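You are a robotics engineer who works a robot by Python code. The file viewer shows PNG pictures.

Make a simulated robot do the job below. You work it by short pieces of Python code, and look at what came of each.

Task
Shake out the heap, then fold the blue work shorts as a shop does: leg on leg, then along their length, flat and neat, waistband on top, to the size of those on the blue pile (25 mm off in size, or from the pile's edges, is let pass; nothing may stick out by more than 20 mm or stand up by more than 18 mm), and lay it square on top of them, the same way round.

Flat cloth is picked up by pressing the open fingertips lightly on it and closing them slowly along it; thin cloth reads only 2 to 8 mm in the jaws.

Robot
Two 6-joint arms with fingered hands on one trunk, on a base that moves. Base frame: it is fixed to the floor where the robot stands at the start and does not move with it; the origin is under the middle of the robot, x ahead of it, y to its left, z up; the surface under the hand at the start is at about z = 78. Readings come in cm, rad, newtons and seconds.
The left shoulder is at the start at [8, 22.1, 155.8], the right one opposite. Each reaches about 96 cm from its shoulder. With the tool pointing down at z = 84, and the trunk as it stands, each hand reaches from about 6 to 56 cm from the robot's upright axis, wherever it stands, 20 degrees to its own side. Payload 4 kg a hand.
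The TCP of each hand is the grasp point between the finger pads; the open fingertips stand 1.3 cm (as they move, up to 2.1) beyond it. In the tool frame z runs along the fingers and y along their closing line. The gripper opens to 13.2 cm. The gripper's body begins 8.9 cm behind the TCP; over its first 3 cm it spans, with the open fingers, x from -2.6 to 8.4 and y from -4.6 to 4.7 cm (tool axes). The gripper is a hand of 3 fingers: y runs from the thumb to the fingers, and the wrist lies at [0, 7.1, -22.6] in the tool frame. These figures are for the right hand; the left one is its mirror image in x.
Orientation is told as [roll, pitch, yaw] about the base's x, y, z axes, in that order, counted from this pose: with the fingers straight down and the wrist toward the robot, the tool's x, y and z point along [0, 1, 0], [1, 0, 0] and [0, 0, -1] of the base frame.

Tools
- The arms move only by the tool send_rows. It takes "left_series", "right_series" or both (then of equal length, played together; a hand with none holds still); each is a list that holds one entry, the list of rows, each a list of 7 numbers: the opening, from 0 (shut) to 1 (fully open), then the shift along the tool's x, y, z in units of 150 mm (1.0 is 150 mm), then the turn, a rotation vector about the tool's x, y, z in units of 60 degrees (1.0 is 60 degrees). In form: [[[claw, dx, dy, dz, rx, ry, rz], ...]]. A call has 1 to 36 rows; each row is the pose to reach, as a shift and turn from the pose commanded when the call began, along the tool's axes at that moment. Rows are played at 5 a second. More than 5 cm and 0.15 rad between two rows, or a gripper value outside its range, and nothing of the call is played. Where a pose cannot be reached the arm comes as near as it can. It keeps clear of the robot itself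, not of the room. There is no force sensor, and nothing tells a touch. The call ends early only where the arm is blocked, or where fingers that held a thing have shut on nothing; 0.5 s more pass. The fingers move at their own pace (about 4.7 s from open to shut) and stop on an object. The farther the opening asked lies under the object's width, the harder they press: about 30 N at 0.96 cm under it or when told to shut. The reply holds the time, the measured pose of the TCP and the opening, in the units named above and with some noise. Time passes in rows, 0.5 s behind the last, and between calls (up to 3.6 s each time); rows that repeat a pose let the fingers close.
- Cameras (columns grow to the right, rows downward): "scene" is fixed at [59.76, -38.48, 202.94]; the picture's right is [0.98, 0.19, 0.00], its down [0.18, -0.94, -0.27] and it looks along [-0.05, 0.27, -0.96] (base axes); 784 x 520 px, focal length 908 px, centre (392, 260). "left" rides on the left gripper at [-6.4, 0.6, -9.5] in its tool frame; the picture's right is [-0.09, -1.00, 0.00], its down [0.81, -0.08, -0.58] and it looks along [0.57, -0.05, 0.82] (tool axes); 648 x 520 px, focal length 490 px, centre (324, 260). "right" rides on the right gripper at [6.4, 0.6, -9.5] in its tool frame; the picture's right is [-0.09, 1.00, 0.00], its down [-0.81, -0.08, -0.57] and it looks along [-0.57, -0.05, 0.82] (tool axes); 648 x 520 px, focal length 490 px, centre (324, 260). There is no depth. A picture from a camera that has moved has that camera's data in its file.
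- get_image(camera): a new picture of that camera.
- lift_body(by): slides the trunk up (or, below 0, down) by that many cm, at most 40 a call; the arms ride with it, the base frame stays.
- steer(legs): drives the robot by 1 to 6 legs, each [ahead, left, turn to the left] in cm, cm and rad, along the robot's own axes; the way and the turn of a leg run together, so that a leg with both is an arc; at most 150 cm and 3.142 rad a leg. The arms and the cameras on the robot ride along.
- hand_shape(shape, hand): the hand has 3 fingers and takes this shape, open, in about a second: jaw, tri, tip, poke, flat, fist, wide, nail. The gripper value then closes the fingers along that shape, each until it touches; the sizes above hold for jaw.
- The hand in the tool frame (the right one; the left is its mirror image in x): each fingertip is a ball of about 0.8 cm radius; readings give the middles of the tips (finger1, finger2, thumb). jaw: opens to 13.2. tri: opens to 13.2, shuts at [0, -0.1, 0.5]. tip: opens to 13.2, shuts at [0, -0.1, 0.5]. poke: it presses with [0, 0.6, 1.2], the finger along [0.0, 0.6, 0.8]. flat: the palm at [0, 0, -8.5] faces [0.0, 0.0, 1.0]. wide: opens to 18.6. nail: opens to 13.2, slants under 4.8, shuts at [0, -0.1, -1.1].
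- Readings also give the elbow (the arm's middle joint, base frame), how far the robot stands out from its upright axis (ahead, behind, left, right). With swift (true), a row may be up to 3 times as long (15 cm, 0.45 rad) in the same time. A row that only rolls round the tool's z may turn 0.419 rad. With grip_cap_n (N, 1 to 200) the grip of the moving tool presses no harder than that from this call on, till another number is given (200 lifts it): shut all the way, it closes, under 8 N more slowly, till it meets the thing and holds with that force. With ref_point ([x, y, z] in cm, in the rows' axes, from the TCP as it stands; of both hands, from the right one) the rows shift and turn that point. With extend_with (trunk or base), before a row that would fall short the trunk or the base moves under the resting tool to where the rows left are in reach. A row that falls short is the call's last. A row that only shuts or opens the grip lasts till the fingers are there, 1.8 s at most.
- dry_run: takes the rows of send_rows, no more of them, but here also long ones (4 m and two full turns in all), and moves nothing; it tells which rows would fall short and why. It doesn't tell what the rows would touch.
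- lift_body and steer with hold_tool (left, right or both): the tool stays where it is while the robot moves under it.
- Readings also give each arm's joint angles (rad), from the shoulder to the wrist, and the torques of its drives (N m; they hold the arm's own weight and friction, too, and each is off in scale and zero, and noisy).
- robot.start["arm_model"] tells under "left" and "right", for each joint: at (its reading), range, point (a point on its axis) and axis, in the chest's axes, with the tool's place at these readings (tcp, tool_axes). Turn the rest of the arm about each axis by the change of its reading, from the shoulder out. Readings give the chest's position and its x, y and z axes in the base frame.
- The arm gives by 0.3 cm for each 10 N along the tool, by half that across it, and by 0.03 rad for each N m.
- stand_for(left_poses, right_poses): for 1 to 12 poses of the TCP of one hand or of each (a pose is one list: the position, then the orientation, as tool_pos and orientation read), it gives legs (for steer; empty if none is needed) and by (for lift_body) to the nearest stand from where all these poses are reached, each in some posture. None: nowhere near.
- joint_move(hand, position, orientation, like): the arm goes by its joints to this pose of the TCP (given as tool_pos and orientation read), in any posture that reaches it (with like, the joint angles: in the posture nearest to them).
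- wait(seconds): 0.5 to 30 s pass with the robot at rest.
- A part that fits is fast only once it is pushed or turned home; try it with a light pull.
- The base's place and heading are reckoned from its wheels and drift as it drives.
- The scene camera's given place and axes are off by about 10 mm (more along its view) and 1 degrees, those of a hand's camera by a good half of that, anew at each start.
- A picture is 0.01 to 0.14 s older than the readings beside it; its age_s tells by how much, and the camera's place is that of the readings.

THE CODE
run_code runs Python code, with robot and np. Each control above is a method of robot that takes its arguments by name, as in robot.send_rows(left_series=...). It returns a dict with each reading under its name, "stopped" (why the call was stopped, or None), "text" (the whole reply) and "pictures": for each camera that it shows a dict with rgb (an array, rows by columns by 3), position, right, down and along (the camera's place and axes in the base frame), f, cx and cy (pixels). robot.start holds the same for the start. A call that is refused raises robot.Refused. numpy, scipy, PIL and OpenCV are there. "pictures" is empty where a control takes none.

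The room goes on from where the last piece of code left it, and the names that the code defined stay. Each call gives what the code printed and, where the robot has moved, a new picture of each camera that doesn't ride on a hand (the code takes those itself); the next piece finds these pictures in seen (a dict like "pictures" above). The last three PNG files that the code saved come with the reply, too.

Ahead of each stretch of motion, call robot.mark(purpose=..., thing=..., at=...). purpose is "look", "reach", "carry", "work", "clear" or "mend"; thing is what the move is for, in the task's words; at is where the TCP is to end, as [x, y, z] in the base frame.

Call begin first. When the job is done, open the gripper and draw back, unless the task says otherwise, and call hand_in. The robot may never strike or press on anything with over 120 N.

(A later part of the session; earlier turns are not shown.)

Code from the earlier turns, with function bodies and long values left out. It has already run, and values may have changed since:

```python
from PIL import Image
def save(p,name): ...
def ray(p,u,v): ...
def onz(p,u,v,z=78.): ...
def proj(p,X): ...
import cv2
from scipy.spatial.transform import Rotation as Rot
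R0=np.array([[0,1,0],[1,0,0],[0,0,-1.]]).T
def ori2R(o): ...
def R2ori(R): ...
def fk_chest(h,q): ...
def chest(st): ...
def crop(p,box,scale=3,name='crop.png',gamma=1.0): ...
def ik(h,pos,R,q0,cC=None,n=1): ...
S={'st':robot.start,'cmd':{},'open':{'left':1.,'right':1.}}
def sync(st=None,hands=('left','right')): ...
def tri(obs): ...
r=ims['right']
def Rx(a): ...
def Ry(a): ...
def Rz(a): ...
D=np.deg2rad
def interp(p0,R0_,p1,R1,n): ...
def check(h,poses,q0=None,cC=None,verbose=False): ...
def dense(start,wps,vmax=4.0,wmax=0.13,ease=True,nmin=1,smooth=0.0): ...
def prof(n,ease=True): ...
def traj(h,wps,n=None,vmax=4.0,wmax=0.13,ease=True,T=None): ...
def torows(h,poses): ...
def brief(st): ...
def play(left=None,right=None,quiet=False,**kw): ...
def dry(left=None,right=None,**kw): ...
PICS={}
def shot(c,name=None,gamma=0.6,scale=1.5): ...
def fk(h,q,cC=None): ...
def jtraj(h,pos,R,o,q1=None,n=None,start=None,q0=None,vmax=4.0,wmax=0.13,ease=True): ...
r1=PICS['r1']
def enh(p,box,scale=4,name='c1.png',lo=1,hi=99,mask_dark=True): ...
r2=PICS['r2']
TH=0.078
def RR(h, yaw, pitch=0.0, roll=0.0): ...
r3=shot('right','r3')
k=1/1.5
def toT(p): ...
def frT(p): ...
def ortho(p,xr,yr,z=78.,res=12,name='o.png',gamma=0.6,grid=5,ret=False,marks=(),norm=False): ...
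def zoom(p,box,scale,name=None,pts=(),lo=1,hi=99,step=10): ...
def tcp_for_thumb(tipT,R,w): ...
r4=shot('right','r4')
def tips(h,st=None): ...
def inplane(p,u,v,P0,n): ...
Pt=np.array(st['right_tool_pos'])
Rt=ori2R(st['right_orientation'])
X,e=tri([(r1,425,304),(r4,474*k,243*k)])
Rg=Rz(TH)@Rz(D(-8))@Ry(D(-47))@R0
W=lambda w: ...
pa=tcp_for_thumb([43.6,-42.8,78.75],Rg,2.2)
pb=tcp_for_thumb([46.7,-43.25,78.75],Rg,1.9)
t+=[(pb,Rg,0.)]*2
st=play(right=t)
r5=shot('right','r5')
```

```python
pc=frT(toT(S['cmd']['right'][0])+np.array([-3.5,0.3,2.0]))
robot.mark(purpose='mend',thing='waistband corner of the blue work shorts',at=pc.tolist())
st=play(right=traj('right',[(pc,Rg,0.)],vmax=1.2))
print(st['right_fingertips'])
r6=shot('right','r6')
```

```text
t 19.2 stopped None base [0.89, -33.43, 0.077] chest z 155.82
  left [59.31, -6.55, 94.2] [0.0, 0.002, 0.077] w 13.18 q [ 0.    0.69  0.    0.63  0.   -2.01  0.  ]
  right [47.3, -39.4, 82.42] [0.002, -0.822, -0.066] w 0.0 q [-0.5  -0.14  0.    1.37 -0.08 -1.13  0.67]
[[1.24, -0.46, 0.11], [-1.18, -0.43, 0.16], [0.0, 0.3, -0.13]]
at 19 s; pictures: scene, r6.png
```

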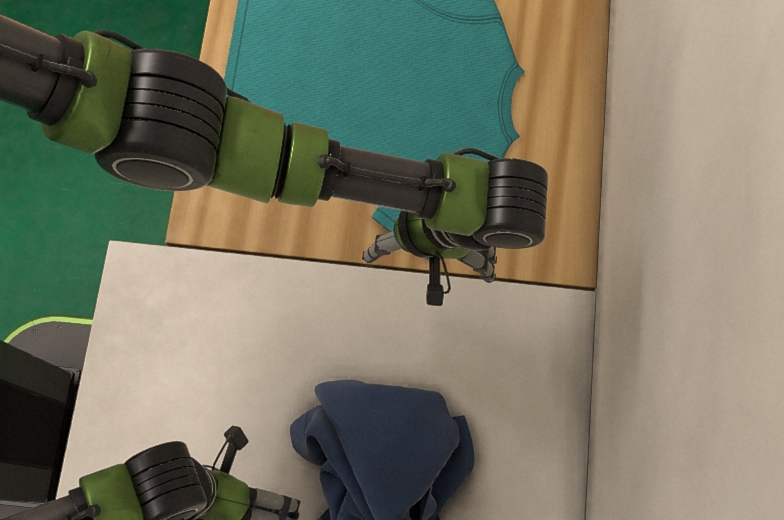

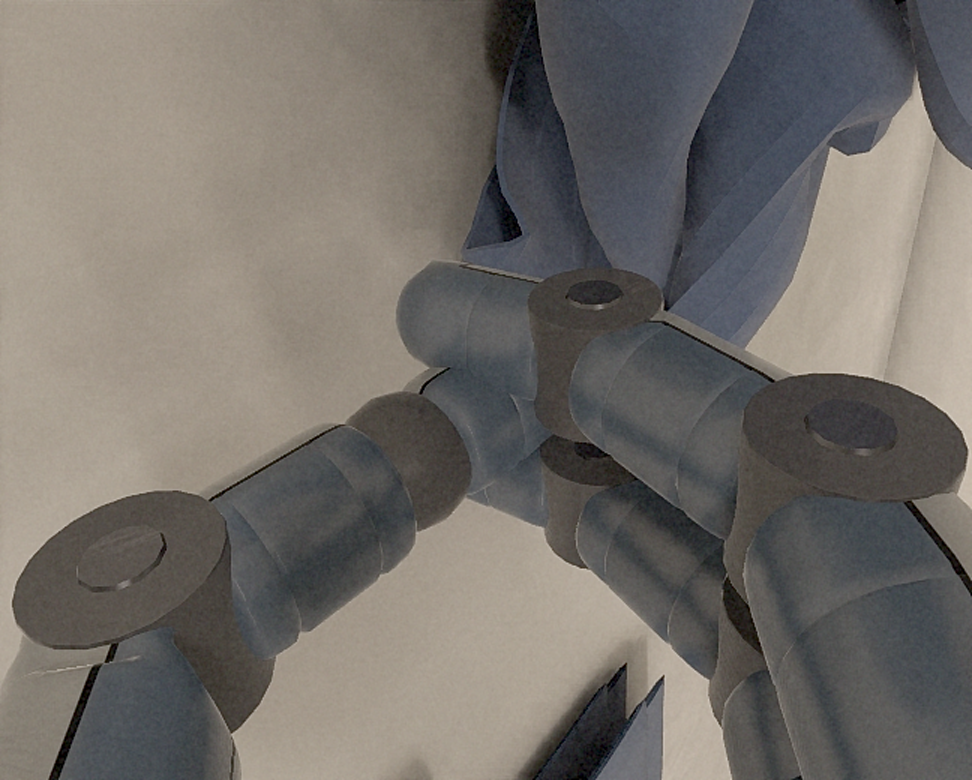

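```python
zoom(r,(420,40,540,320),3.5,'c1.png',hi=95)
zoom(r2,(0,110,250,300),4.2,'c2.png')
zoom(r6,(290,0,500,220),4.2,'c3.png')
for z in (78,78.5,79,79.5,80): print(z,toT(onz(r6,464*k,250*k,z)),toT(onz(r6,528*k,237*k,z)))
print(tri([(r6,463*k,255*k),(r5,392*k,360*k)]),toT(tri([(r6,463*k,255*k),(r5,392*k,360*k)])[0]))
```

```text
78 [ 47.97 -44.2   78.  ] [ 50.08 -45.03  78.  ]
78.5 [ 47.56 -43.83  78.5 ] [ 49.57 -44.62  78.5 ]
79 [ 47.15 -43.46  79.  ] [ 49.07 -44.22  79.  ]
79.5 [ 46.73 -43.1   79.5 ] [ 48.56 -43.82  79.5 ]
80 [ 46.32 -42.73  80.  ] [ 48.05 -43.42  80.  ]
(array([ 50.44, -39.78,  78.74]), [array([-3.6, -2.5]), array([4.6, 3. ])]) [ 47.19 -43.58  78.74]
at 19 s; pictures: c1.png, c2.png, c3.png
```

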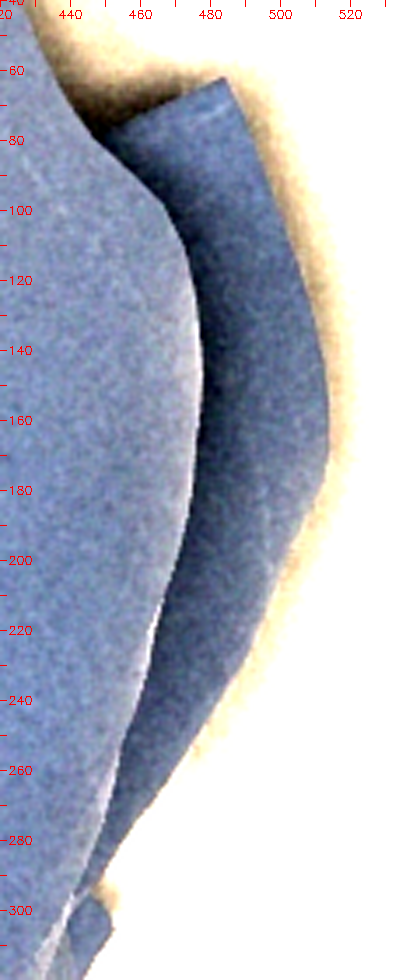

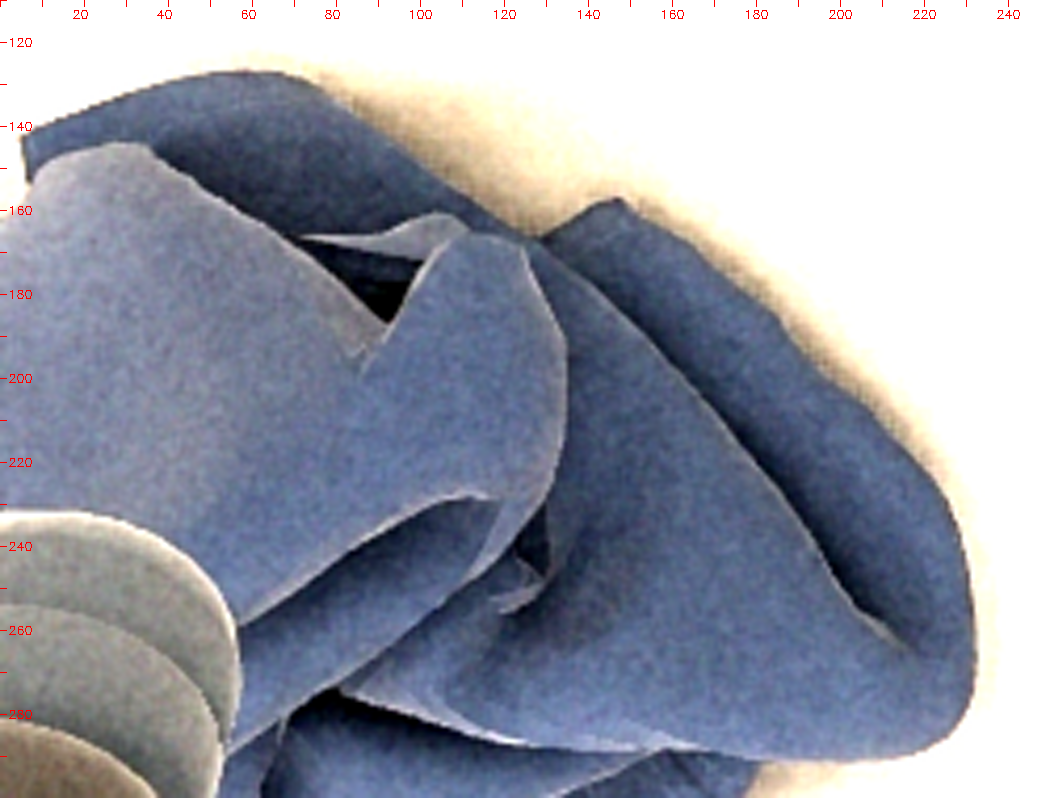

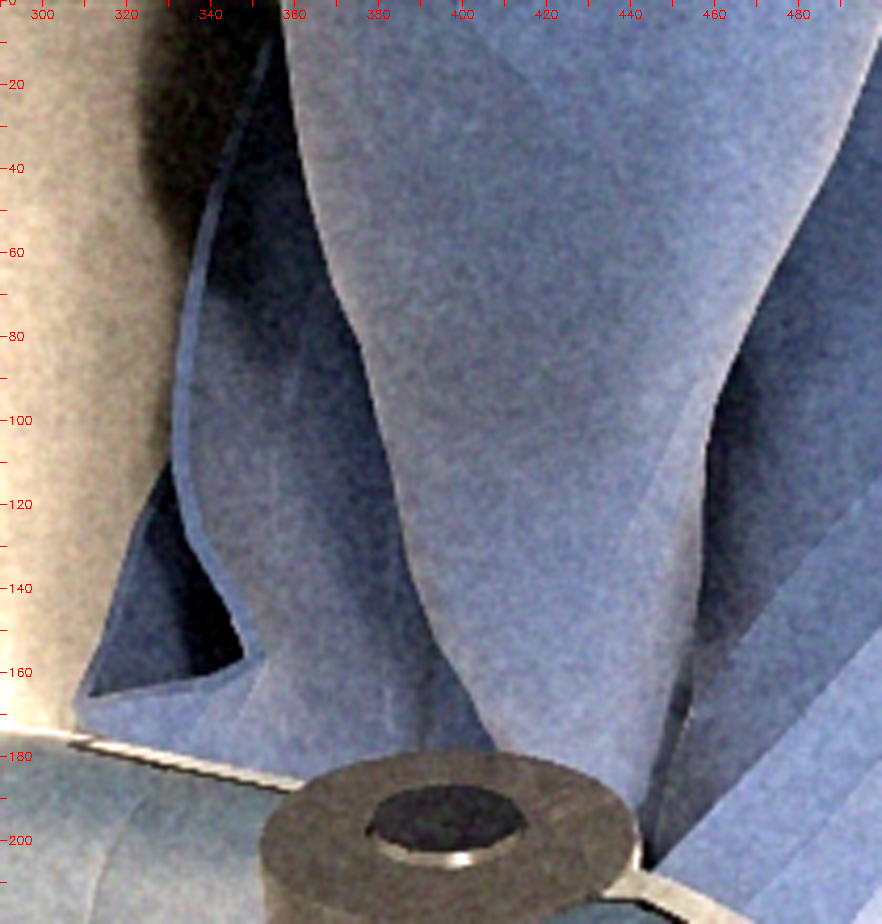

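```python
Rp=Rz(TH)@Rz(D(-8))@Ry(D(-28))@R0
t=traj('right',[(frT([46.5,-43.8,81.7]),Rp,0),(frT([49.2,-44.2,81.2]),Rp,0),(frT([49.5,-44.2,79.0]),Rp,0)],vmax=1.2,wmax=.1)
robot.mark(purpose='mend',thing='waistband corner of the blue work shorts',at=frT([43.5,-44.5,79.0]).tolist())
st=play(right=t); print(st['right_fingertips'],st['right_joint torques']); print(tips('right'), toT(st['right_tool_pos']))
r7=shot('right','r7')
```

```text
t 22.1 stopped None base [0.89, -33.43, 0.077] chest z 155.84
  left [59.23, -6.56, 94.25] [0.0, 0.0, 0.077] w 13.18 q [ 0.    0.69  0.    0.62  0.   -2.01  0.  ]
  right [52.78, -40.08, 79.44] [0.003, -0.49, -0.063] w 0.0 q [-0.3   0.18  0.    1.    0.09 -1.36  0.41]
[[1.16, -0.73, -0.11], [-1.21, -0.61, -0.02], [-0.06, 0.6, -0.25]] [0.8, 8.69, 0.62, 4.15, 0.24, 0.4, -0.14]
[[ 48.97 -42.82  79.2 ]
 [ 48.79 -45.19  79.17]
 [ 49.9  -44.19  79.94]] [ 49.5  -44.07  79.44]
at 22 s; pictures: scene, r7.png
```

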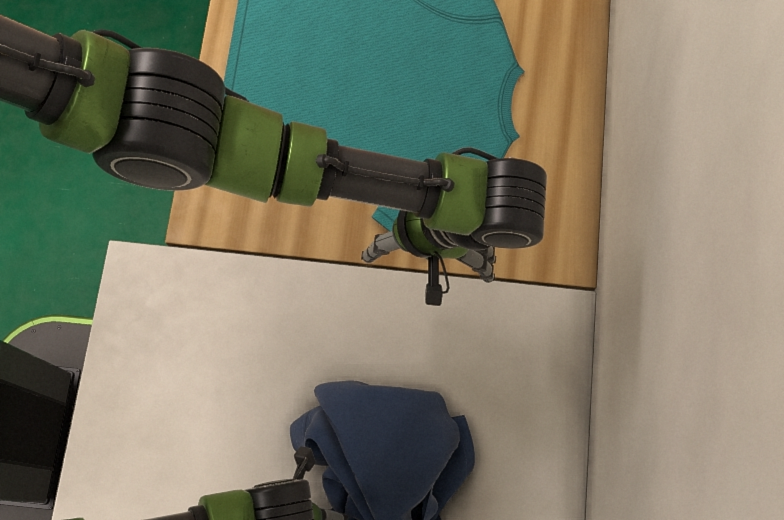

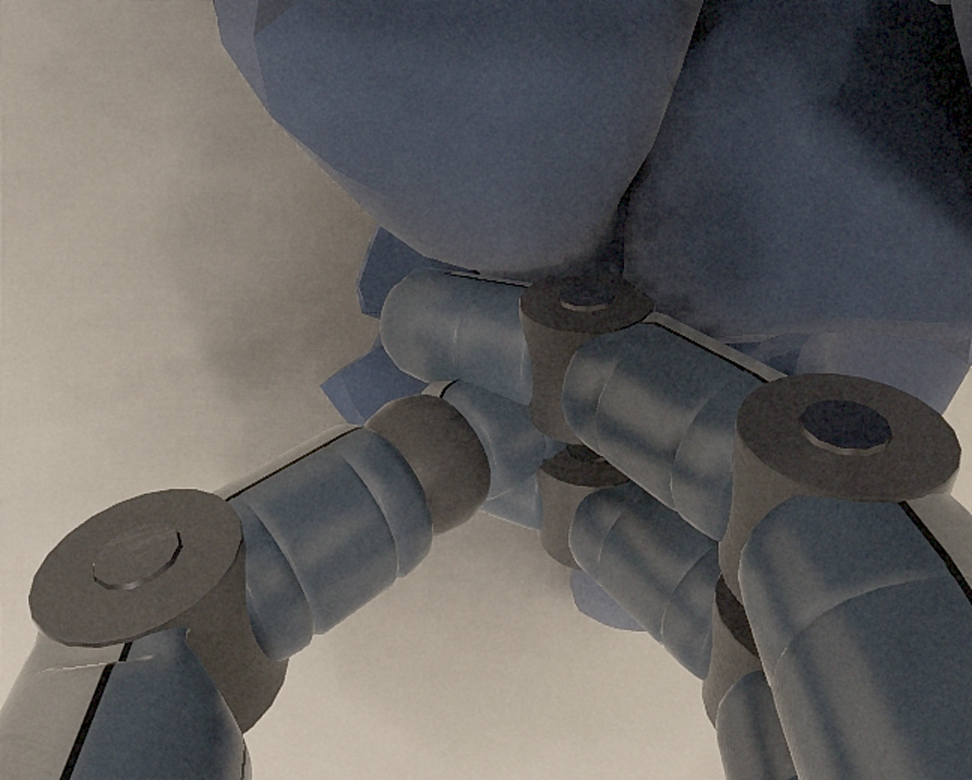

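```python
t=traj('right',[(frT([48.5,-44.2,79.15]),Rp,0),(frT([42.5,-44.8,79.15]),Rp,0)],vmax=1.2,wmax=.1)
st=play(right=t); print(st['right_fingertips'],st['right_joint torques']); print(tips('right'), toT(st['right_tool_pos']))
r8=shot('right','r8')
```

```text
t 24.2 stopped None base [0.89, -33.43, 0.077] chest z 155.83
  left [59.28, -6.54, 94.21] [0.0, 0.002, 0.077] w 13.18 q [ 0.    0.69  0.    0.63  0.   -2.01  0.  ]
  right [46.15, -41.1, 79.5] [0.005, -0.494, -0.065] w 0.0 q [-0.34 -0.03  0.    1.24  0.1  -1.39  0.46]
  off right 0.52 [0.29 0.25 0.35]
[[1.26, -0.54, 0.07], [-1.21, -0.52, 0.17], [0.03, 0.79, -0.02]] [0.97, 2.69, 0.56, 3.46, 0.16, -0.82, 0.12]
[[ 42.55 -43.26  79.19]
 [ 42.26 -45.71  79.1 ]
 [ 43.49 -44.64  79.89]] [ 42.81 -44.57  79.5 ]
at 24 s; pictures: scene, r8.png
```

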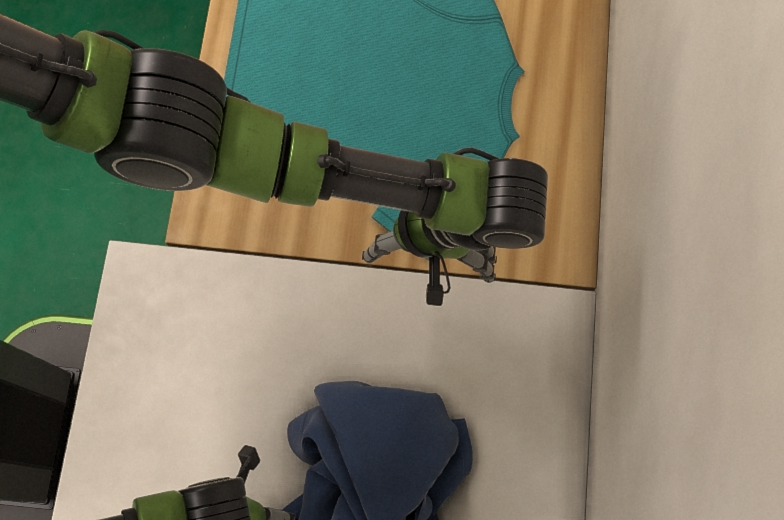

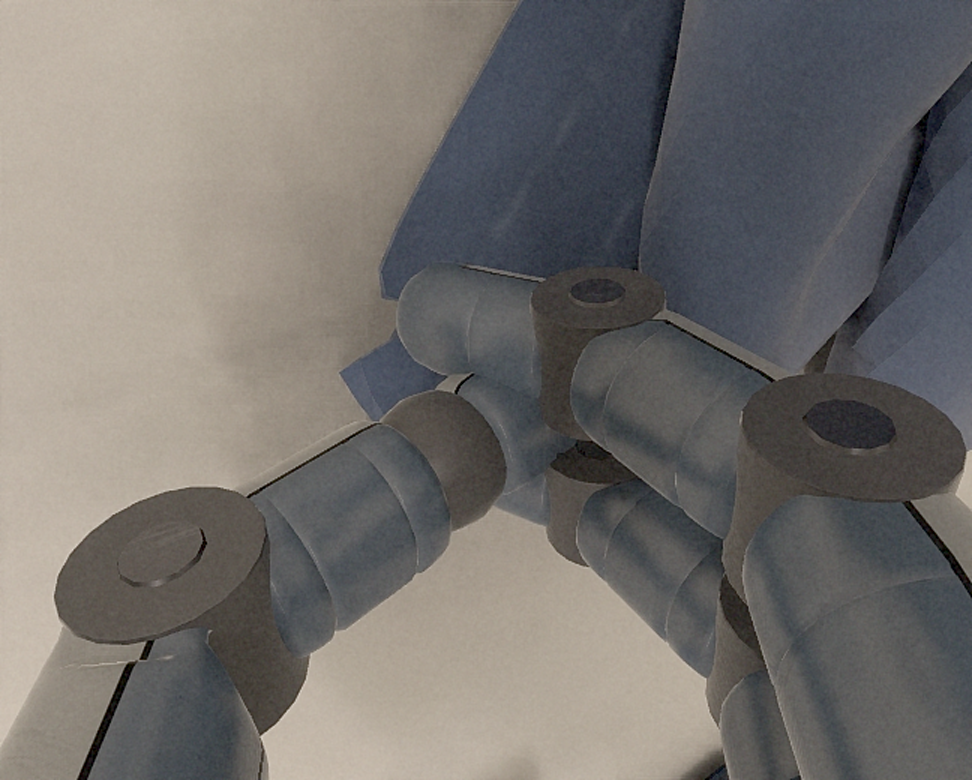

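```python
Rq=Rz(TH)@Rz(D(-5))@Ry(D(-4))@R0
t=traj('right',[(frT([42.3,-44.8,81.5]),Rp,0.0),(frT([41.3,-44.6,83.0]),Rq,W(4.6))],T=[2,5],n=8)
t=[(p,R,(0 if i<1 else W(4.6))) for i,(p,R,o) in enumerate(t)]
print(check('right',t))
robot.mark(purpose='reach',thing='waistband corner of the blue work shorts',at=frT([41.3,-44.6,79.3]).tolist())
st=play(right=t); print(st['right_fingertips']); print(tips('right'), toT(st['right_tool_pos']))
r9=shot('right','r9')
ortho(r9,(32,56),(-58,-32),78.3,32,'o1.png',grid=2)
```

```text
(array([-0.25,  0.17,  0.  ,  1.11,  0.2 , -1.87,  0.34]), np.float64(0.0), np.float64(0.1))
t 26.6 stopped None base [0.89, -33.43, 0.077] chest z 155.82
  left [59.3, -6.55, 94.2] [0.0, 0.002, 0.077] w 13.18 q [ 0.    0.68  0.    0.63  0.   -2.02  0.  ]
  right [44.68, -41.13, 83.0] [-0.002, -0.07, -0.007] w 4.61 q [-0.26  0.15  0.    1.13  0.21 -1.88  0.34]
[[1.23, 3.15, 0.52], [-1.19, 3.04, 0.56], [0.03, -3.18, 0.38]]
[[ 44.61 -43.53  82.7 ]
 [ 44.3  -45.93  82.66]
 [ 38.21 -44.19  82.4 ]] [ 41.34 -44.49  83.  ]
at 27 s; pictures: scene, r9.png, o1.png
```

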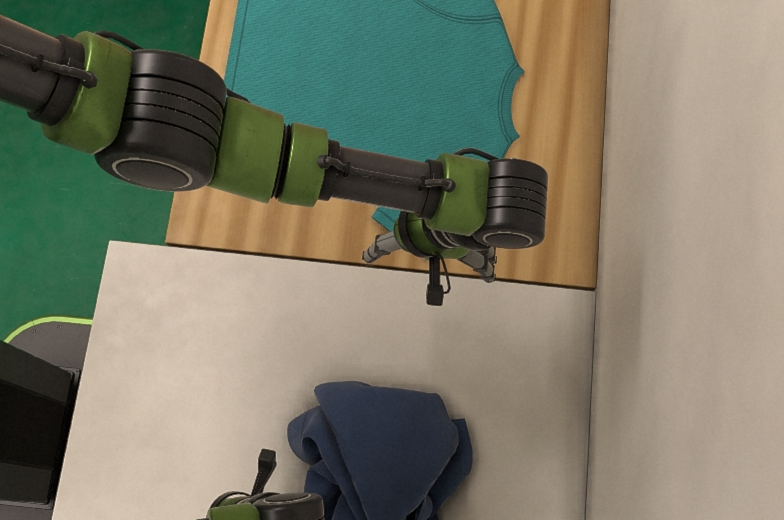

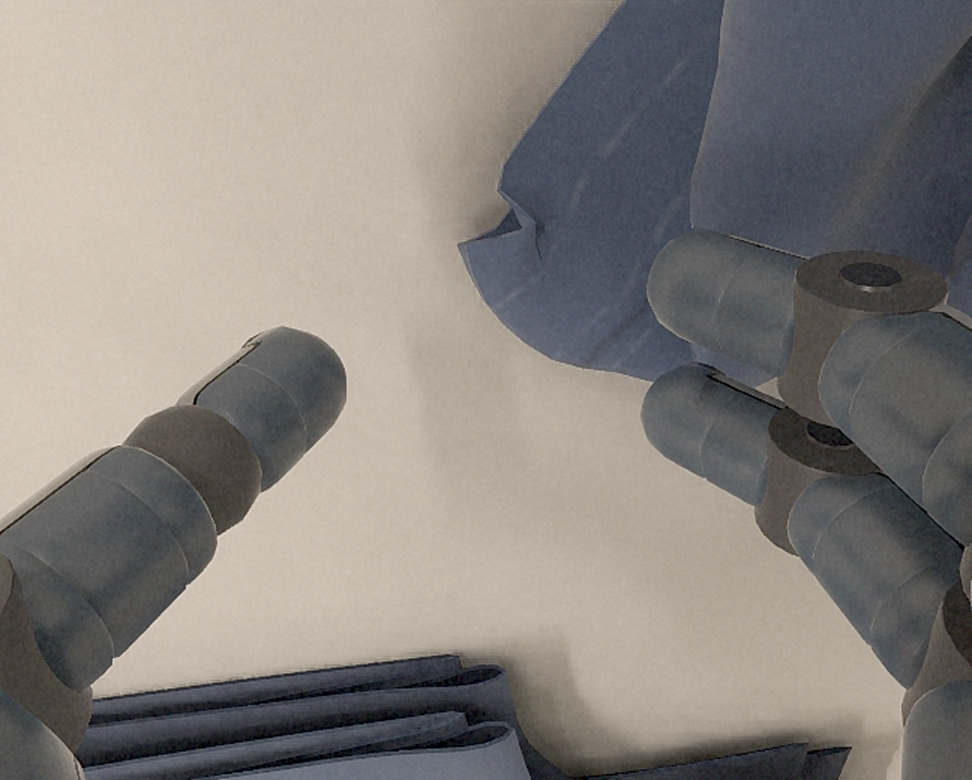

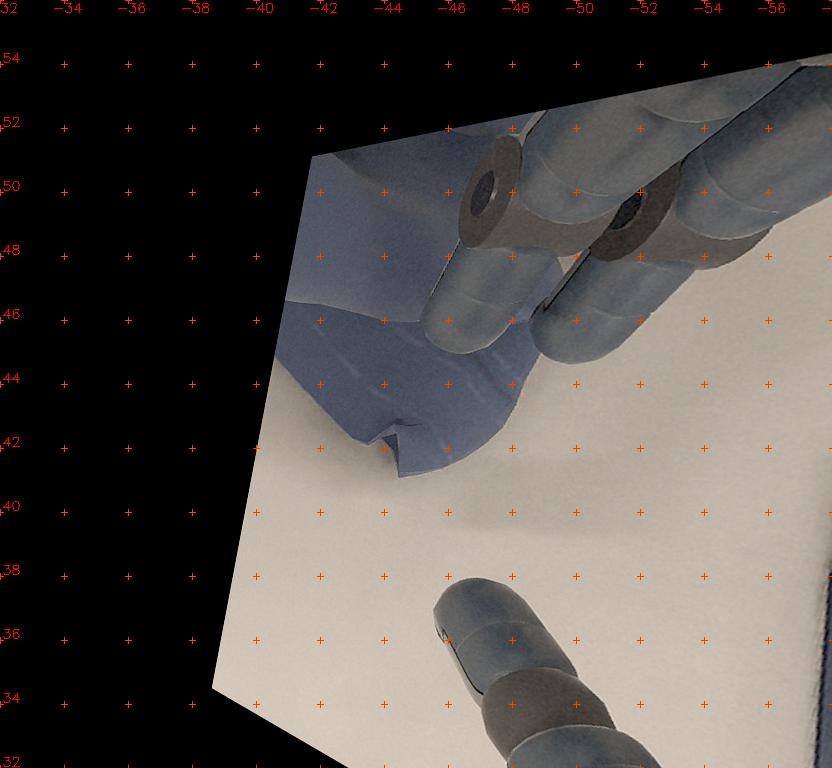

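```python
pd=frT([41.4,-44.7,79.25])
t=traj('right',[(pd,Rq,W(4.6))],vmax=1.1)
t+=[(pd,Rq,W(w)) for w in np.arange(4.15,1.2,-.45)]+[(pd,Rq,0.)]*2
st=play(right=t); print(st['right_fingertips']); print(tips('right'), toT(st['right_tool_pos']))
r10=shot('right','r10')
```

```text
t 32.8 stopped None base [0.9, -33.43, 0.077] chest z 155.82
  left [59.27, -6.54, 94.2] [0.0, 0.002, 0.077] w 13.18 q [ 0.    0.68  0.    0.63  0.   -2.01  0.  ]
  right [44.93, -41.21, 79.5] [-0.003, -0.077, -0.007] w 0.0 q [-0.25  0.22  0.    0.94  0.19 -1.74  0.31]
[[1.2, 0.7, 0.46], [-1.13, 0.71, 0.4], [0.01, -0.22, 0.32]]
[[ 42.41 -43.45  79.09]
 [ 42.22 -45.78  79.16]
 [ 41.39 -44.56  79.16]] [ 41.58 -44.59  79.5 ]
at 33 s; pictures: scene, r10.png
```

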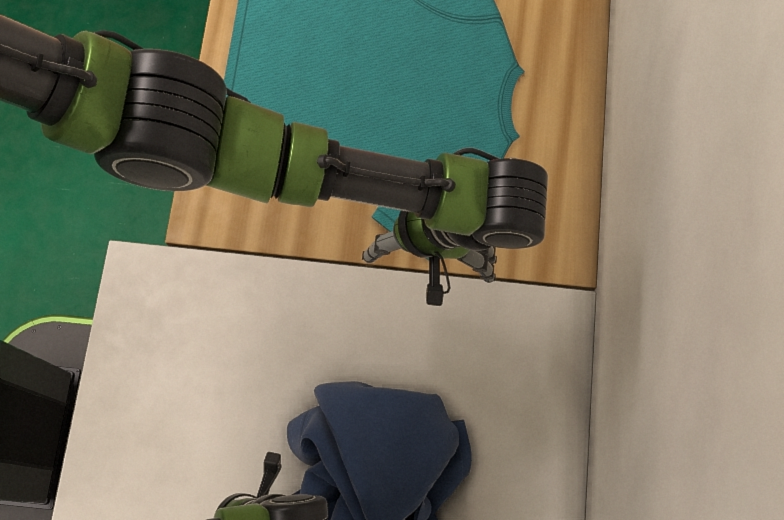

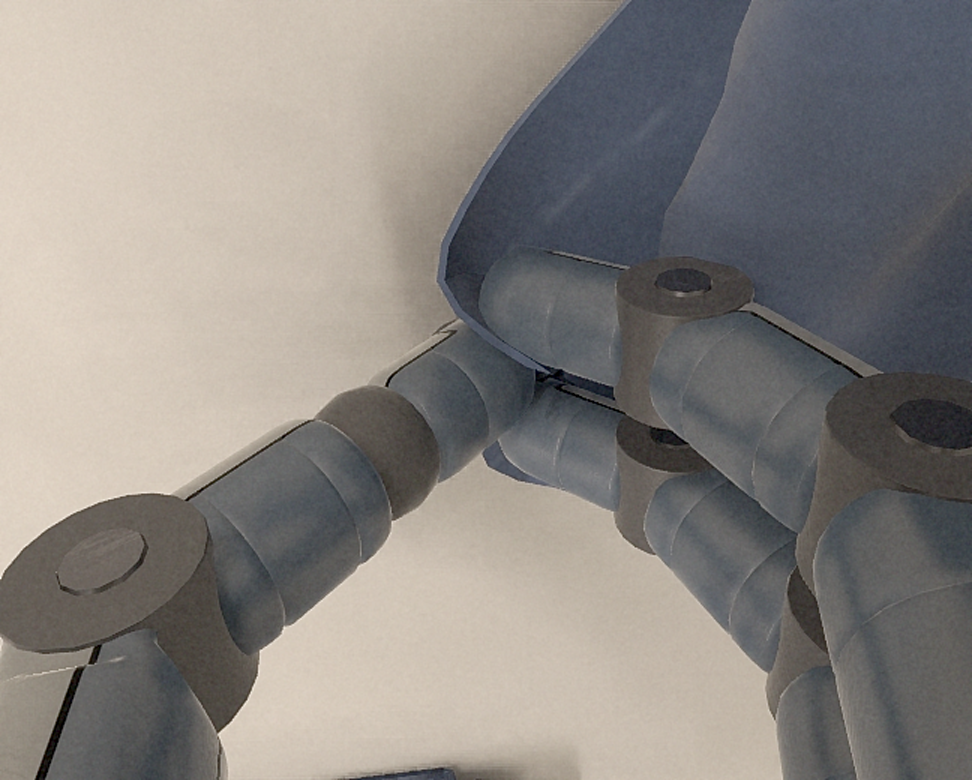

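```python
R1=Rz(TH)@Rz(D(-3))@Ry(D(-25))@R0
t=traj('right',[(frT([42,-44.5,83]),Rq,0),(frT([46,-43,92]),R1,0)],vmax=2.0)
robot.mark(purpose='work',thing='blue work shorts: lift and shake out',at=frT([52,-40,142]).tolist())
st=play(right=t); print(st['right_fingertips']); print(tips('right'), toT(st['right_tool_pos']))
r11=shot('right','r11')
```

```text
t 35.4 stopped None base [0.89, -33.43, 0.077] chest z 155.82
  left [59.32, -6.55, 94.19] [0.0, 0.002, 0.077] w 13.18 q [ 0.    0.69  0.    0.63  0.   -2.01  0.  ]
  right [49.21, -39.15, 92.03] [-0.002, -0.436, 0.03] w 0.0 q [-0.34  0.    0.    1.6   0.1  -1.84  0.4 ]
[[1.19, 0.57, 0.42], [-1.2, 0.53, 0.39], [0.02, -0.38, 0.15]]
[[ 46.76 -41.71  91.89]
 [ 46.6  -44.1   91.9 ]
 [ 45.73 -42.83  91.73]] [ 46.01 -42.87  92.03]
at 36 s; pictures: scene, r11.png
```

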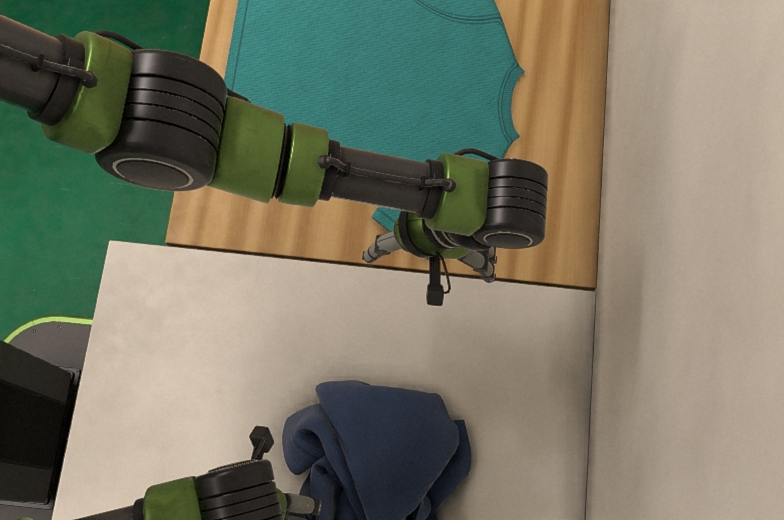

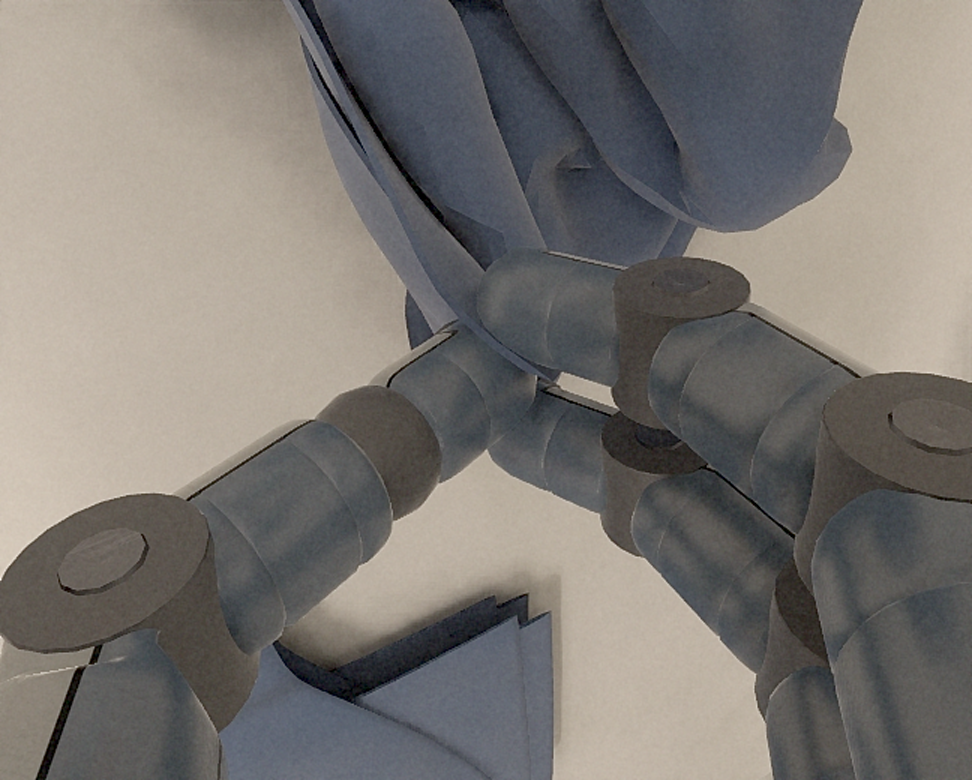

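```python
def RA(az,pitch,spin):
    # fingers point at azimuth az (table frame), pitch from straight down; spin about the fingers (0: thumb below/near)
    return Rz(TH+D(az))@Ry(D(-pitch))@Rz(D(spin))@R0
for pos,R in [([52,-38,146],RA(0,80,0)),([54,-38,146],RA(20,85,0)),([54,-38,146],RA(20,90,-30)),([56,-38,146],RA(25,90,0)),([54,-38,143],RA(25,75,-40))]:
    t=traj('right',[(frT([50,-40,115]),RA(8,60,-10),0),(frT(pos),R,0)])
    print(pos,check('right',t))
for pos,R in [([33,-12,120],RA(-52,105,90)),([36,-10,120],RA(-55,100,90)),([38,-12,118],RA(-50,100,90)),([40,-8,120],RA(-60,100,90)),([42,-14,115],RA(-25,85,180))]:
    for q0 in ([0,.2,0,1.8,-1,-1,-1],[0,.2,0,1.8,0,.3,-2.5]):
        print(pos,ik('left',frT(pos),R,q0))
```

```text
[52, -38, 146] (array([-0.63,  0.3 ,  0.  ,  2.51, -0.49, -2.01,  0.22]), np.float64(3.41), np.float64(0.12))
[54, -38, 146] (array([-0.35,  0.31,  0.  ,  2.54,  0.  , -2.01,  0.  ]), np.float64(1.38), np.float64(0.12))
[54, -38, 146] (array([-0.22,  0.28,  0.  ,  2.54,  0.45, -1.88,  0.48]), np.float64(0.0), np.float64(0.12))
[56, -38, 146] (array([-0.26,  0.34,  0.  ,  2.49,  0.15, -1.96, -0.06]), np.float64(0.0), np.float64(0.12))
[54, -38, 143] (array([-0.15,  0.33,  0.  ,  2.46,  0.71, -2.01,  0.69]), np.float64(1.24), np.float64(0.12))
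[33, -12, 120] (array([-1.87, -1.15,  0.  ,  1.75, -2.6 , -1.43, -2.01]), np.float64(11.28432691465687))
[33, -12, 120] (array([ 0.69, -0.44,  0.  ,  2.01, -1.28,  2.01, -3.  ]), np.float64(8.52692998053111))
[36, -10, 120] (array([ 0.69, -0.35,  0.  ,  1.97, -1.33,  2.01, -3.  ]), np.float64(8.653862225926794))
[36, -10, 120] (array([ 0.69, -0.34,  0.  ,  1.97, -1.33,  2.01, -3.  ]), np.float64(8.653861968481278))
[38, -12, 118] (array([ 0.66, -0.32,  0.  ,  1.93, -1.39,  2.01, -3.  ]), np.float64(6.16919109453734))
[38, -12, 118] (array([ 0.66, -0.32,  0.  ,  1.93, -1.39,  2.01, -3.  ]), np.float64(6.169191093464628))
[40, -8, 120] (array([ 0.66, -0.22,  0.  ,  1.85, -1.32,  2.01, -3.  ]), np.float64(9.283853949672189))
[40, -8, 120] (array([ 0.66, -0.22,  0.  ,  1.85, -1.32,  2.01, -3.  ]), np.float64(9.283853950292354))
[42, -14, 115] (array([-0.31, -0.66,  0.  ,  1.96, -2.86, -0.87, -0.19]), np.float64(7.404966934574721))
[42, -14, 115] (array([ 0.44, -0.54,  0.  ,  1.87, -0.75,  1.19, -2.21]), np.float64(1.2048933765268853e-10))
at 36 s; pictures: none, as the robot has not moved
```

```python
def camof(h,p,R):
    sgn=1 if h=='right' else -1
    return p+R@np.array([6.4*sgn,.6,-9.5]), R@np.array([-.57*sgn,-.05,.82])
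def viewpose(h,campos,target,q0,roll_list=range(0,360,20),starts=None):
    sgn=1 if h=='right' else -1
    a=np.array(target)-np.array(campos); a=a/np.linalg.norm(a); at=np.array([-.57*sgn,-.05,.82]); at/=np.linalg.norm(at)
    Rb=Rot.align_vectors([a],[at])[0].as_matrix(); out=[]
    for ro in roll_list:
        R=Rot.from_rotvec(a*D(ro)).as_matrix()@Rb; p=np.array(campos)-R@np.array([6.4*sgn,.6,-9.5])
        for qs in (starts or [q0,[0,-.2,0,1.8,1.5,-1,0],[0,-.2,0,1.8,-1.5,-1,0]]):
            q,e=ik(h,p,R,qs)
            if e<.05: out.append((np.abs(q-np.array(q0)).sum(),ro,p,R,q))
    out.sort(key=lambda x:x[0]); return out
o=viewpose('left',frT([33,-6,116]),frT([55,-36,112]),S['st']['left_joint angles'])
seenro=set()
for c,ro,p,R,q in o:
    if ro in seenro: continue
    seenro.add(ro); print(round(c,2),ro,toT(p),'z',toT(R[:,2]),'y',toT(R[:,1]),q)
```

```text
4.67 300 [ 39.81 -15.17 114.93] z [ 0.79 -0.49  0.36] y [ 0.61  0.58 -0.55] [ 0.51 -0.31  0.    1.51  2.17 -1.98  0.07]
5.17 80 [ 39.62 -15.28 114.7 ] z [ 0.02 -0.98 -0.21] y [-0.19 -0.21  0.96] [ 0.49 -0.05  0.    1.97  0.73 -2.   -1.85]
5.55 280 [ 39.85 -15.14 114.89] z [ 0.89 -0.4   0.22] y [ 0.4   0.46 -0.8 ] [ 0.47 -0.44  0.    1.64  2.31 -1.71  0.32]
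5.64 100 [ 39.64 -15.26 114.65] z [ 0.07 -0.92 -0.39] y [-0.45 -0.38  0.81] [ 0.46 -0.13  0.    2.14  0.62 -1.82 -2.05]
6.21 120 [ 39.68 -15.22 114.62] z [ 0.17 -0.83 -0.54] y [-0.66 -0.5   0.56] [ 0.42 -0.24  0.    2.28  0.54 -1.58 -2.24]
6.4 260 [ 39.87 -15.11 114.85] z [ 0.94 -0.34  0.03] y [ 0.14  0.29 -0.95] [ 0.41 -0.56  0.    1.8   2.41 -1.39  0.54]
6.89 140 [ 39.72 -15.19 114.61] z [ 0.31 -0.71 -0.63] y [-0.8  -0.55  0.24] [ 0.38 -0.38  0.    2.38  0.49 -1.27 -2.45]
7.22 240 [ 39.88 -15.1  114.79] z [ 0.93 -0.32 -0.17] y [-0.14  0.09 -0.99] [ 0.32 -0.67  0.    1.98  2.46 -1.02  0.75]
7.71 160 [ 39.77 -15.16 114.61] z [ 0.46 -0.6  -0.66] y [-0.84 -0.54 -0.1 ] [ 0.32 -0.54  0.    2.42  0.52 -0.88 -2.72]
7.99 220 [ 39.87 -15.1  114.73] z [ 0.87 -0.34 -0.35] y [-0.41 -0.12 -0.9 ] [ 0.25 -0.73  0.    2.14  2.39 -0.64  1.04]
8.29 180 [ 39.81 -15.13 114.64] z [ 0.62 -0.48 -0.61] y [-0.78 -0.45 -0.43] [ 0.27 -0.66  0.    2.39 -2.35  0.49 -0.06]
8.3 200 [ 39.85 -15.11 114.68] z [ 0.77 -0.39 -0.51] y [-0.63 -0.31 -0.71] [ 0.23 -0.73  0.    2.29 -1.34  0.35 -1.29]
at 36 s; pictures: none, as the robot has not moved
```

```python
Rh=RA(20,88,-25)
t=traj('right',[(frT([52,-39,116]),RA(8,62,-10),0),(frT([55,-37,146]),Rh,0)],vmax=3.6)
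print(len(t),check('right',t))
st=play(right=t); print(st['right_fingertips'])
r12=shot('right','r12')
```

```text
17 (array([-0.27,  0.33,  0.  ,  2.51,  0.36, -1.95,  0.43]), np.float64(0.0), np.float64(0.11))
t 43.3 stopped None base [0.89, -33.43, 0.077] chest z 155.82
  left [59.3, -6.55, 94.18] [0.0, 0.002, 0.077] w 13.18 q [ 0.    0.68  0.    0.64  0.   -2.02  0.  ]
  right [57.77, -32.45, 145.95] [1.489, -1.136, -1.068] w 0.0 q [-0.28  0.33  0.    2.52  0.36 -1.95  0.43]
[[1.19, 0.57, 0.42], [-1.2, 0.53, 0.39], [0.02, -0.38, 0.15]]
at 43 s; pictures: scene, r12.png
```

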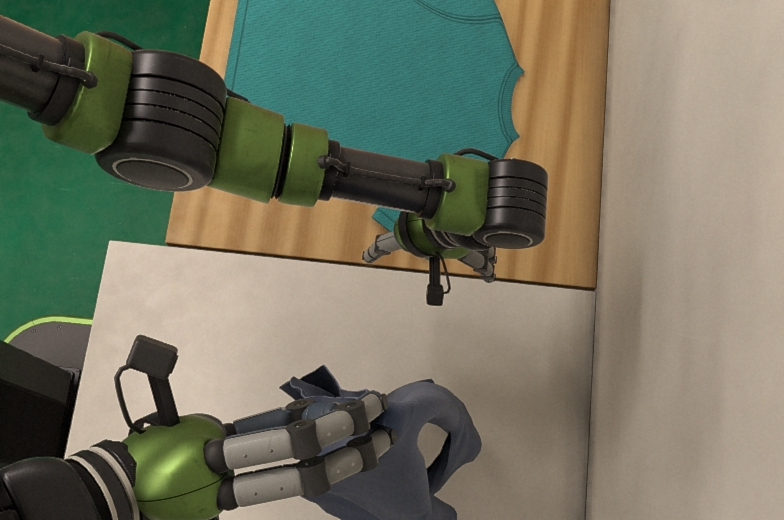

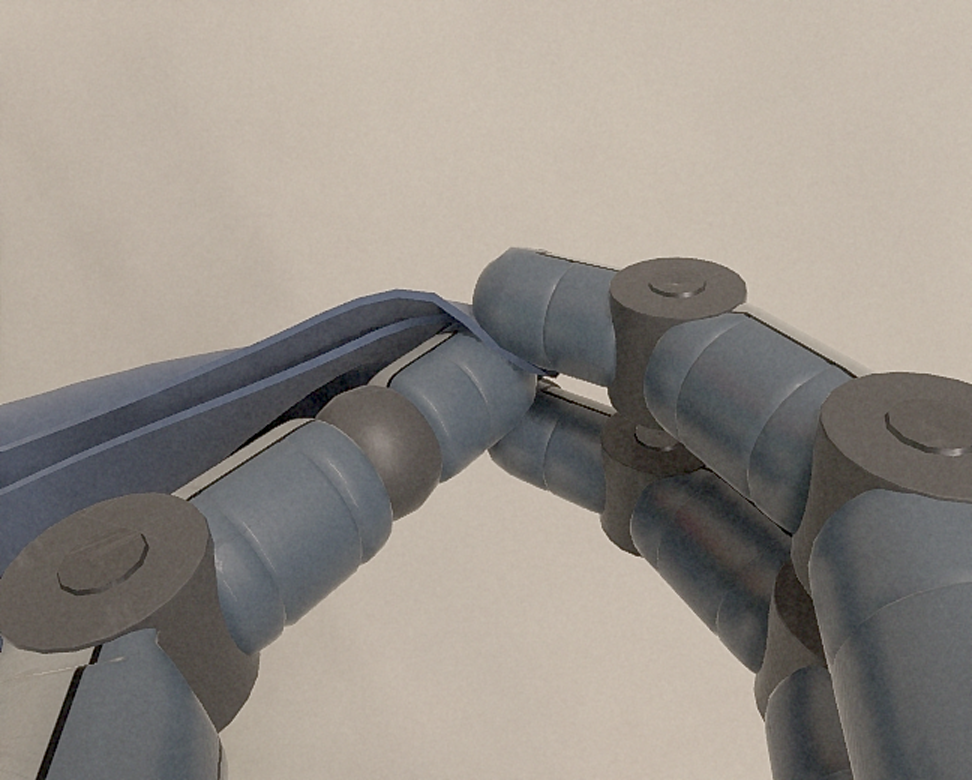

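```python
s3=shot('scene'); PICS['s3']=s3
zoom(s3,(260,350,500,520),4.4,'c1.png')
for uv in [(279,388),(325,364),(340,388)]:
    print([toT(onz(s3,*uv,z)) for z in (80,95,108)])
```

```text
[array([ 39.51, -27.86,  80.  ]), array([ 41.59, -29.71,  95.  ]), array([ 43.4 , -31.31, 108.  ])]
[array([ 45.27, -23.93,  80.  ]), array([ 46.65, -26.26,  95.  ]), array([ 47.85, -28.28, 108.  ])]
[array([ 47.72, -26.95,  80.  ]), array([ 48.8 , -28.91,  95.  ]), array([ 49.74, -30.61, 108.  ])]
at 47 s; pictures: c1.png
```

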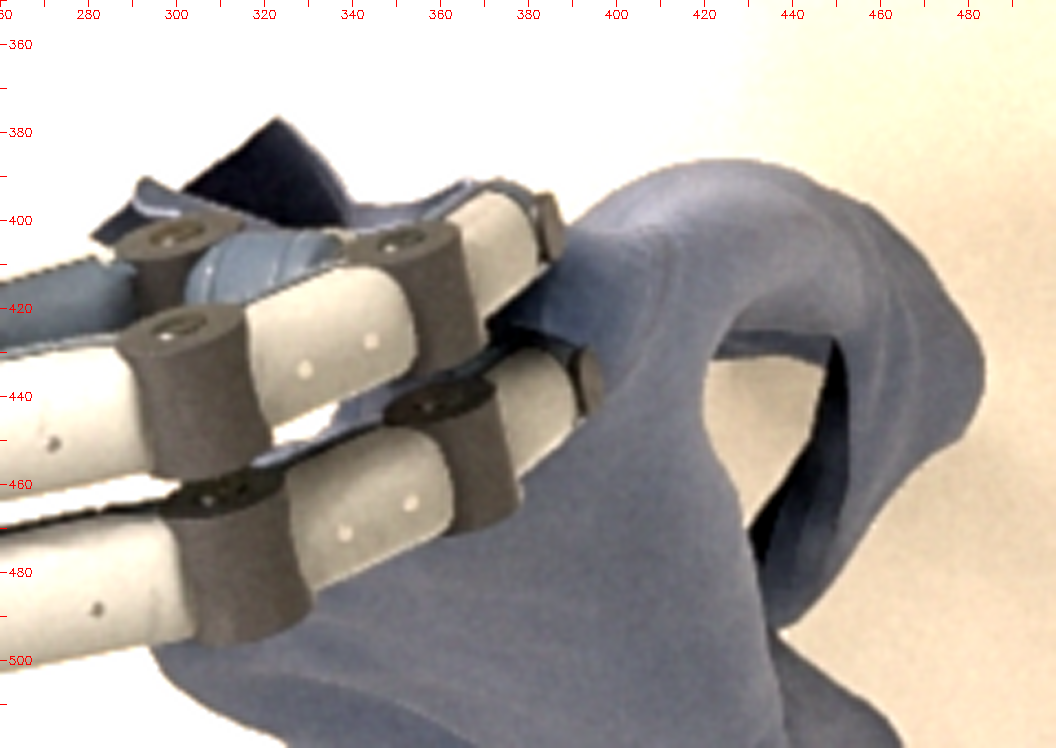

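```python
o=viewpose('left',frT([36,-2,116]),frT([53,-36,108]),S['st']['left_joint angles'],roll_list=range(0,360,10),starts=[[0.46,-0.13,0,2.14,0.62,-1.82,-2.05]])
for c,ro,p,R,q in o[:6]: print(round(c,2),ro,toT(p),'z',toT(R[:,2]),'y',toT(R[:,1]),q)
c,ro,p,R,q=[x for x in o if x[4][5]>-1.9][0]
t=jtraj('left',p,R,1,q1=q); print(len(t),np.array([toT(x[0]) for x in t]))
dry(left=t)
```

```text
5.11 90 [ 40.89 -12.08 113.53] z [-0.13 -0.9  -0.41] y [-0.38 -0.34  0.86] [ 0.46  0.05  0.    1.93  0.57 -2.   -2.14]
5.28 280 [ 41.13 -12.01 113.76] z [ 0.81 -0.57  0.15] y [ 0.47  0.47 -0.74] [ 0.66 -0.28  0.    1.55  2.15 -1.95  0.53]
5.4 100 [ 40.91 -12.07 113.51] z [-0.09 -0.87 -0.49] y [-0.52 -0.38  0.77] [ 0.45  0.01  0.    2.02  0.55 -1.91 -2.24]
5.72 110 [ 40.93 -12.05 113.5 ] z [-0.04 -0.82 -0.57] y [-0.64 -0.42  0.65] [ 0.45 -0.05  0.    2.1   0.53 -1.8  -2.34]
6.07 120 [ 40.95 -12.04 113.48] z [ 0.02 -0.78 -0.63] y [-0.74 -0.43  0.51] [ 0.44 -0.1   0.    2.18  0.52 -1.68 -2.44]
6.45 130 [ 40.97 -12.02 113.48] z [ 0.1  -0.73 -0.68] y [-0.83 -0.44  0.35] [ 0.44 -0.17  0.    2.24  0.53 -1.55 -2.56]
22 [[ 58.82 -11.55  94.22]
 [ 59.18 -11.95  94.29]
 [ 59.53 -12.41  94.59]
 [ 59.75 -12.83  95.1 ]
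 [ 59.81 -13.19  95.81]
 [ 59.71 -13.48  96.69]
 [ 59.43 -13.72  97.71]
 [ 58.97 -13.89  98.85]
 [ 58.33 -13.99 100.07]
 [ 57.5  -14.04 101.34]
 [ 56.51 -14.04 102.64]
 [ 55.36 -13.98 103.94]
 [ 54.06 -13.88 105.22]
 [ 52.64 -13.74 106.46]
 [ 51.12 -13.57 107.64]
 [ 49.52 -13.38 108.76]
 [ 47.88 -13.16 109.81]
 [ 46.2  -12.92 110.79]
 [ 44.52 -12.66 111.69]
 [ 42.86 -12.39 112.54]
 [ 41.56 -12.17 113.19]
 [ 40.93 -12.05 113.5 ]]
every row is in reach
left fingertips at the last pose, as now bent (base frame): [[36.1, -12.1, 117.4], [38.0, -12.9, 118.7], [46.1, -5.5, 108.5]]
at 51 s; pictures: scene
```

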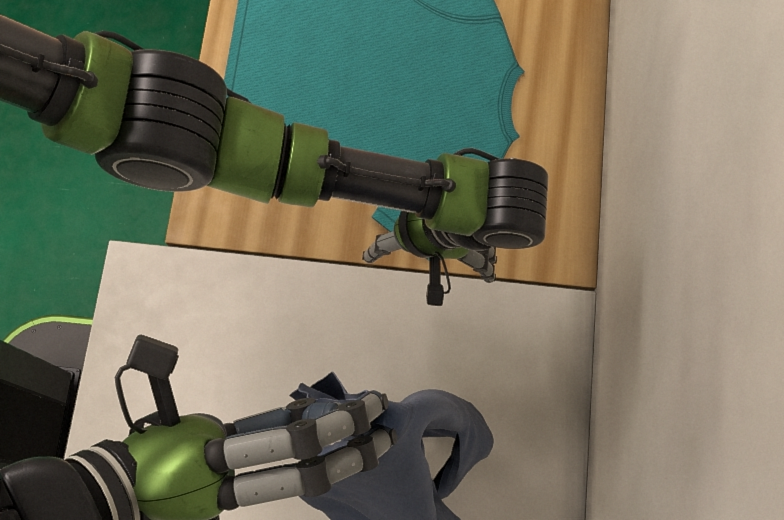

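```python
robot.mark(purpose='reach',thing='other waistband corner of the blue work shorts',at=p.tolist())
st=play(left=t)
l3=shot('left','l3'); s4=shot('scene'); PICS['s4']=s4
def upright(p,name,scale=1.5,gamma=.6,pts=()):
    # rotate the picture so that world-up is up
    a=(np.clip(p['rgb']/255.,0,1)**gamma*255).astype(np.uint8).copy()
    for q in pts:
        u,v=proj(p,q); cv2.circle(a,(int(u),int(v)),3,(0,255,0),1)
    ang=np.degrees(np.arctan2(p['right'][2],-p['down'][2]))
    im=Image.fromarray(a).resize((int(a.shape[1]*scale),int(a.shape[0]*scale)),Image.BICUBIC).rotate(ang,Image.BICUBIC,expand=True); im.save(name)
upright(l3,'u.png',1.3)
```

```text
t 56.6 stopped None base [0.89, -33.43, 0.077] chest z 155.82
  left [41.55, -8.72, 113.58] [0.737, -0.703, -2.494] w 13.18 q [ 0.46 -0.05  0.    2.12  0.54 -1.81 -2.34]
  right [57.79, -32.4, 145.93] [1.489, -1.136, -1.068] w 0.0 q [-0.28  0.33  0.    2.52  0.36 -1.95  0.43]
at 57 s; pictures: scene, l3.png, u.png
```

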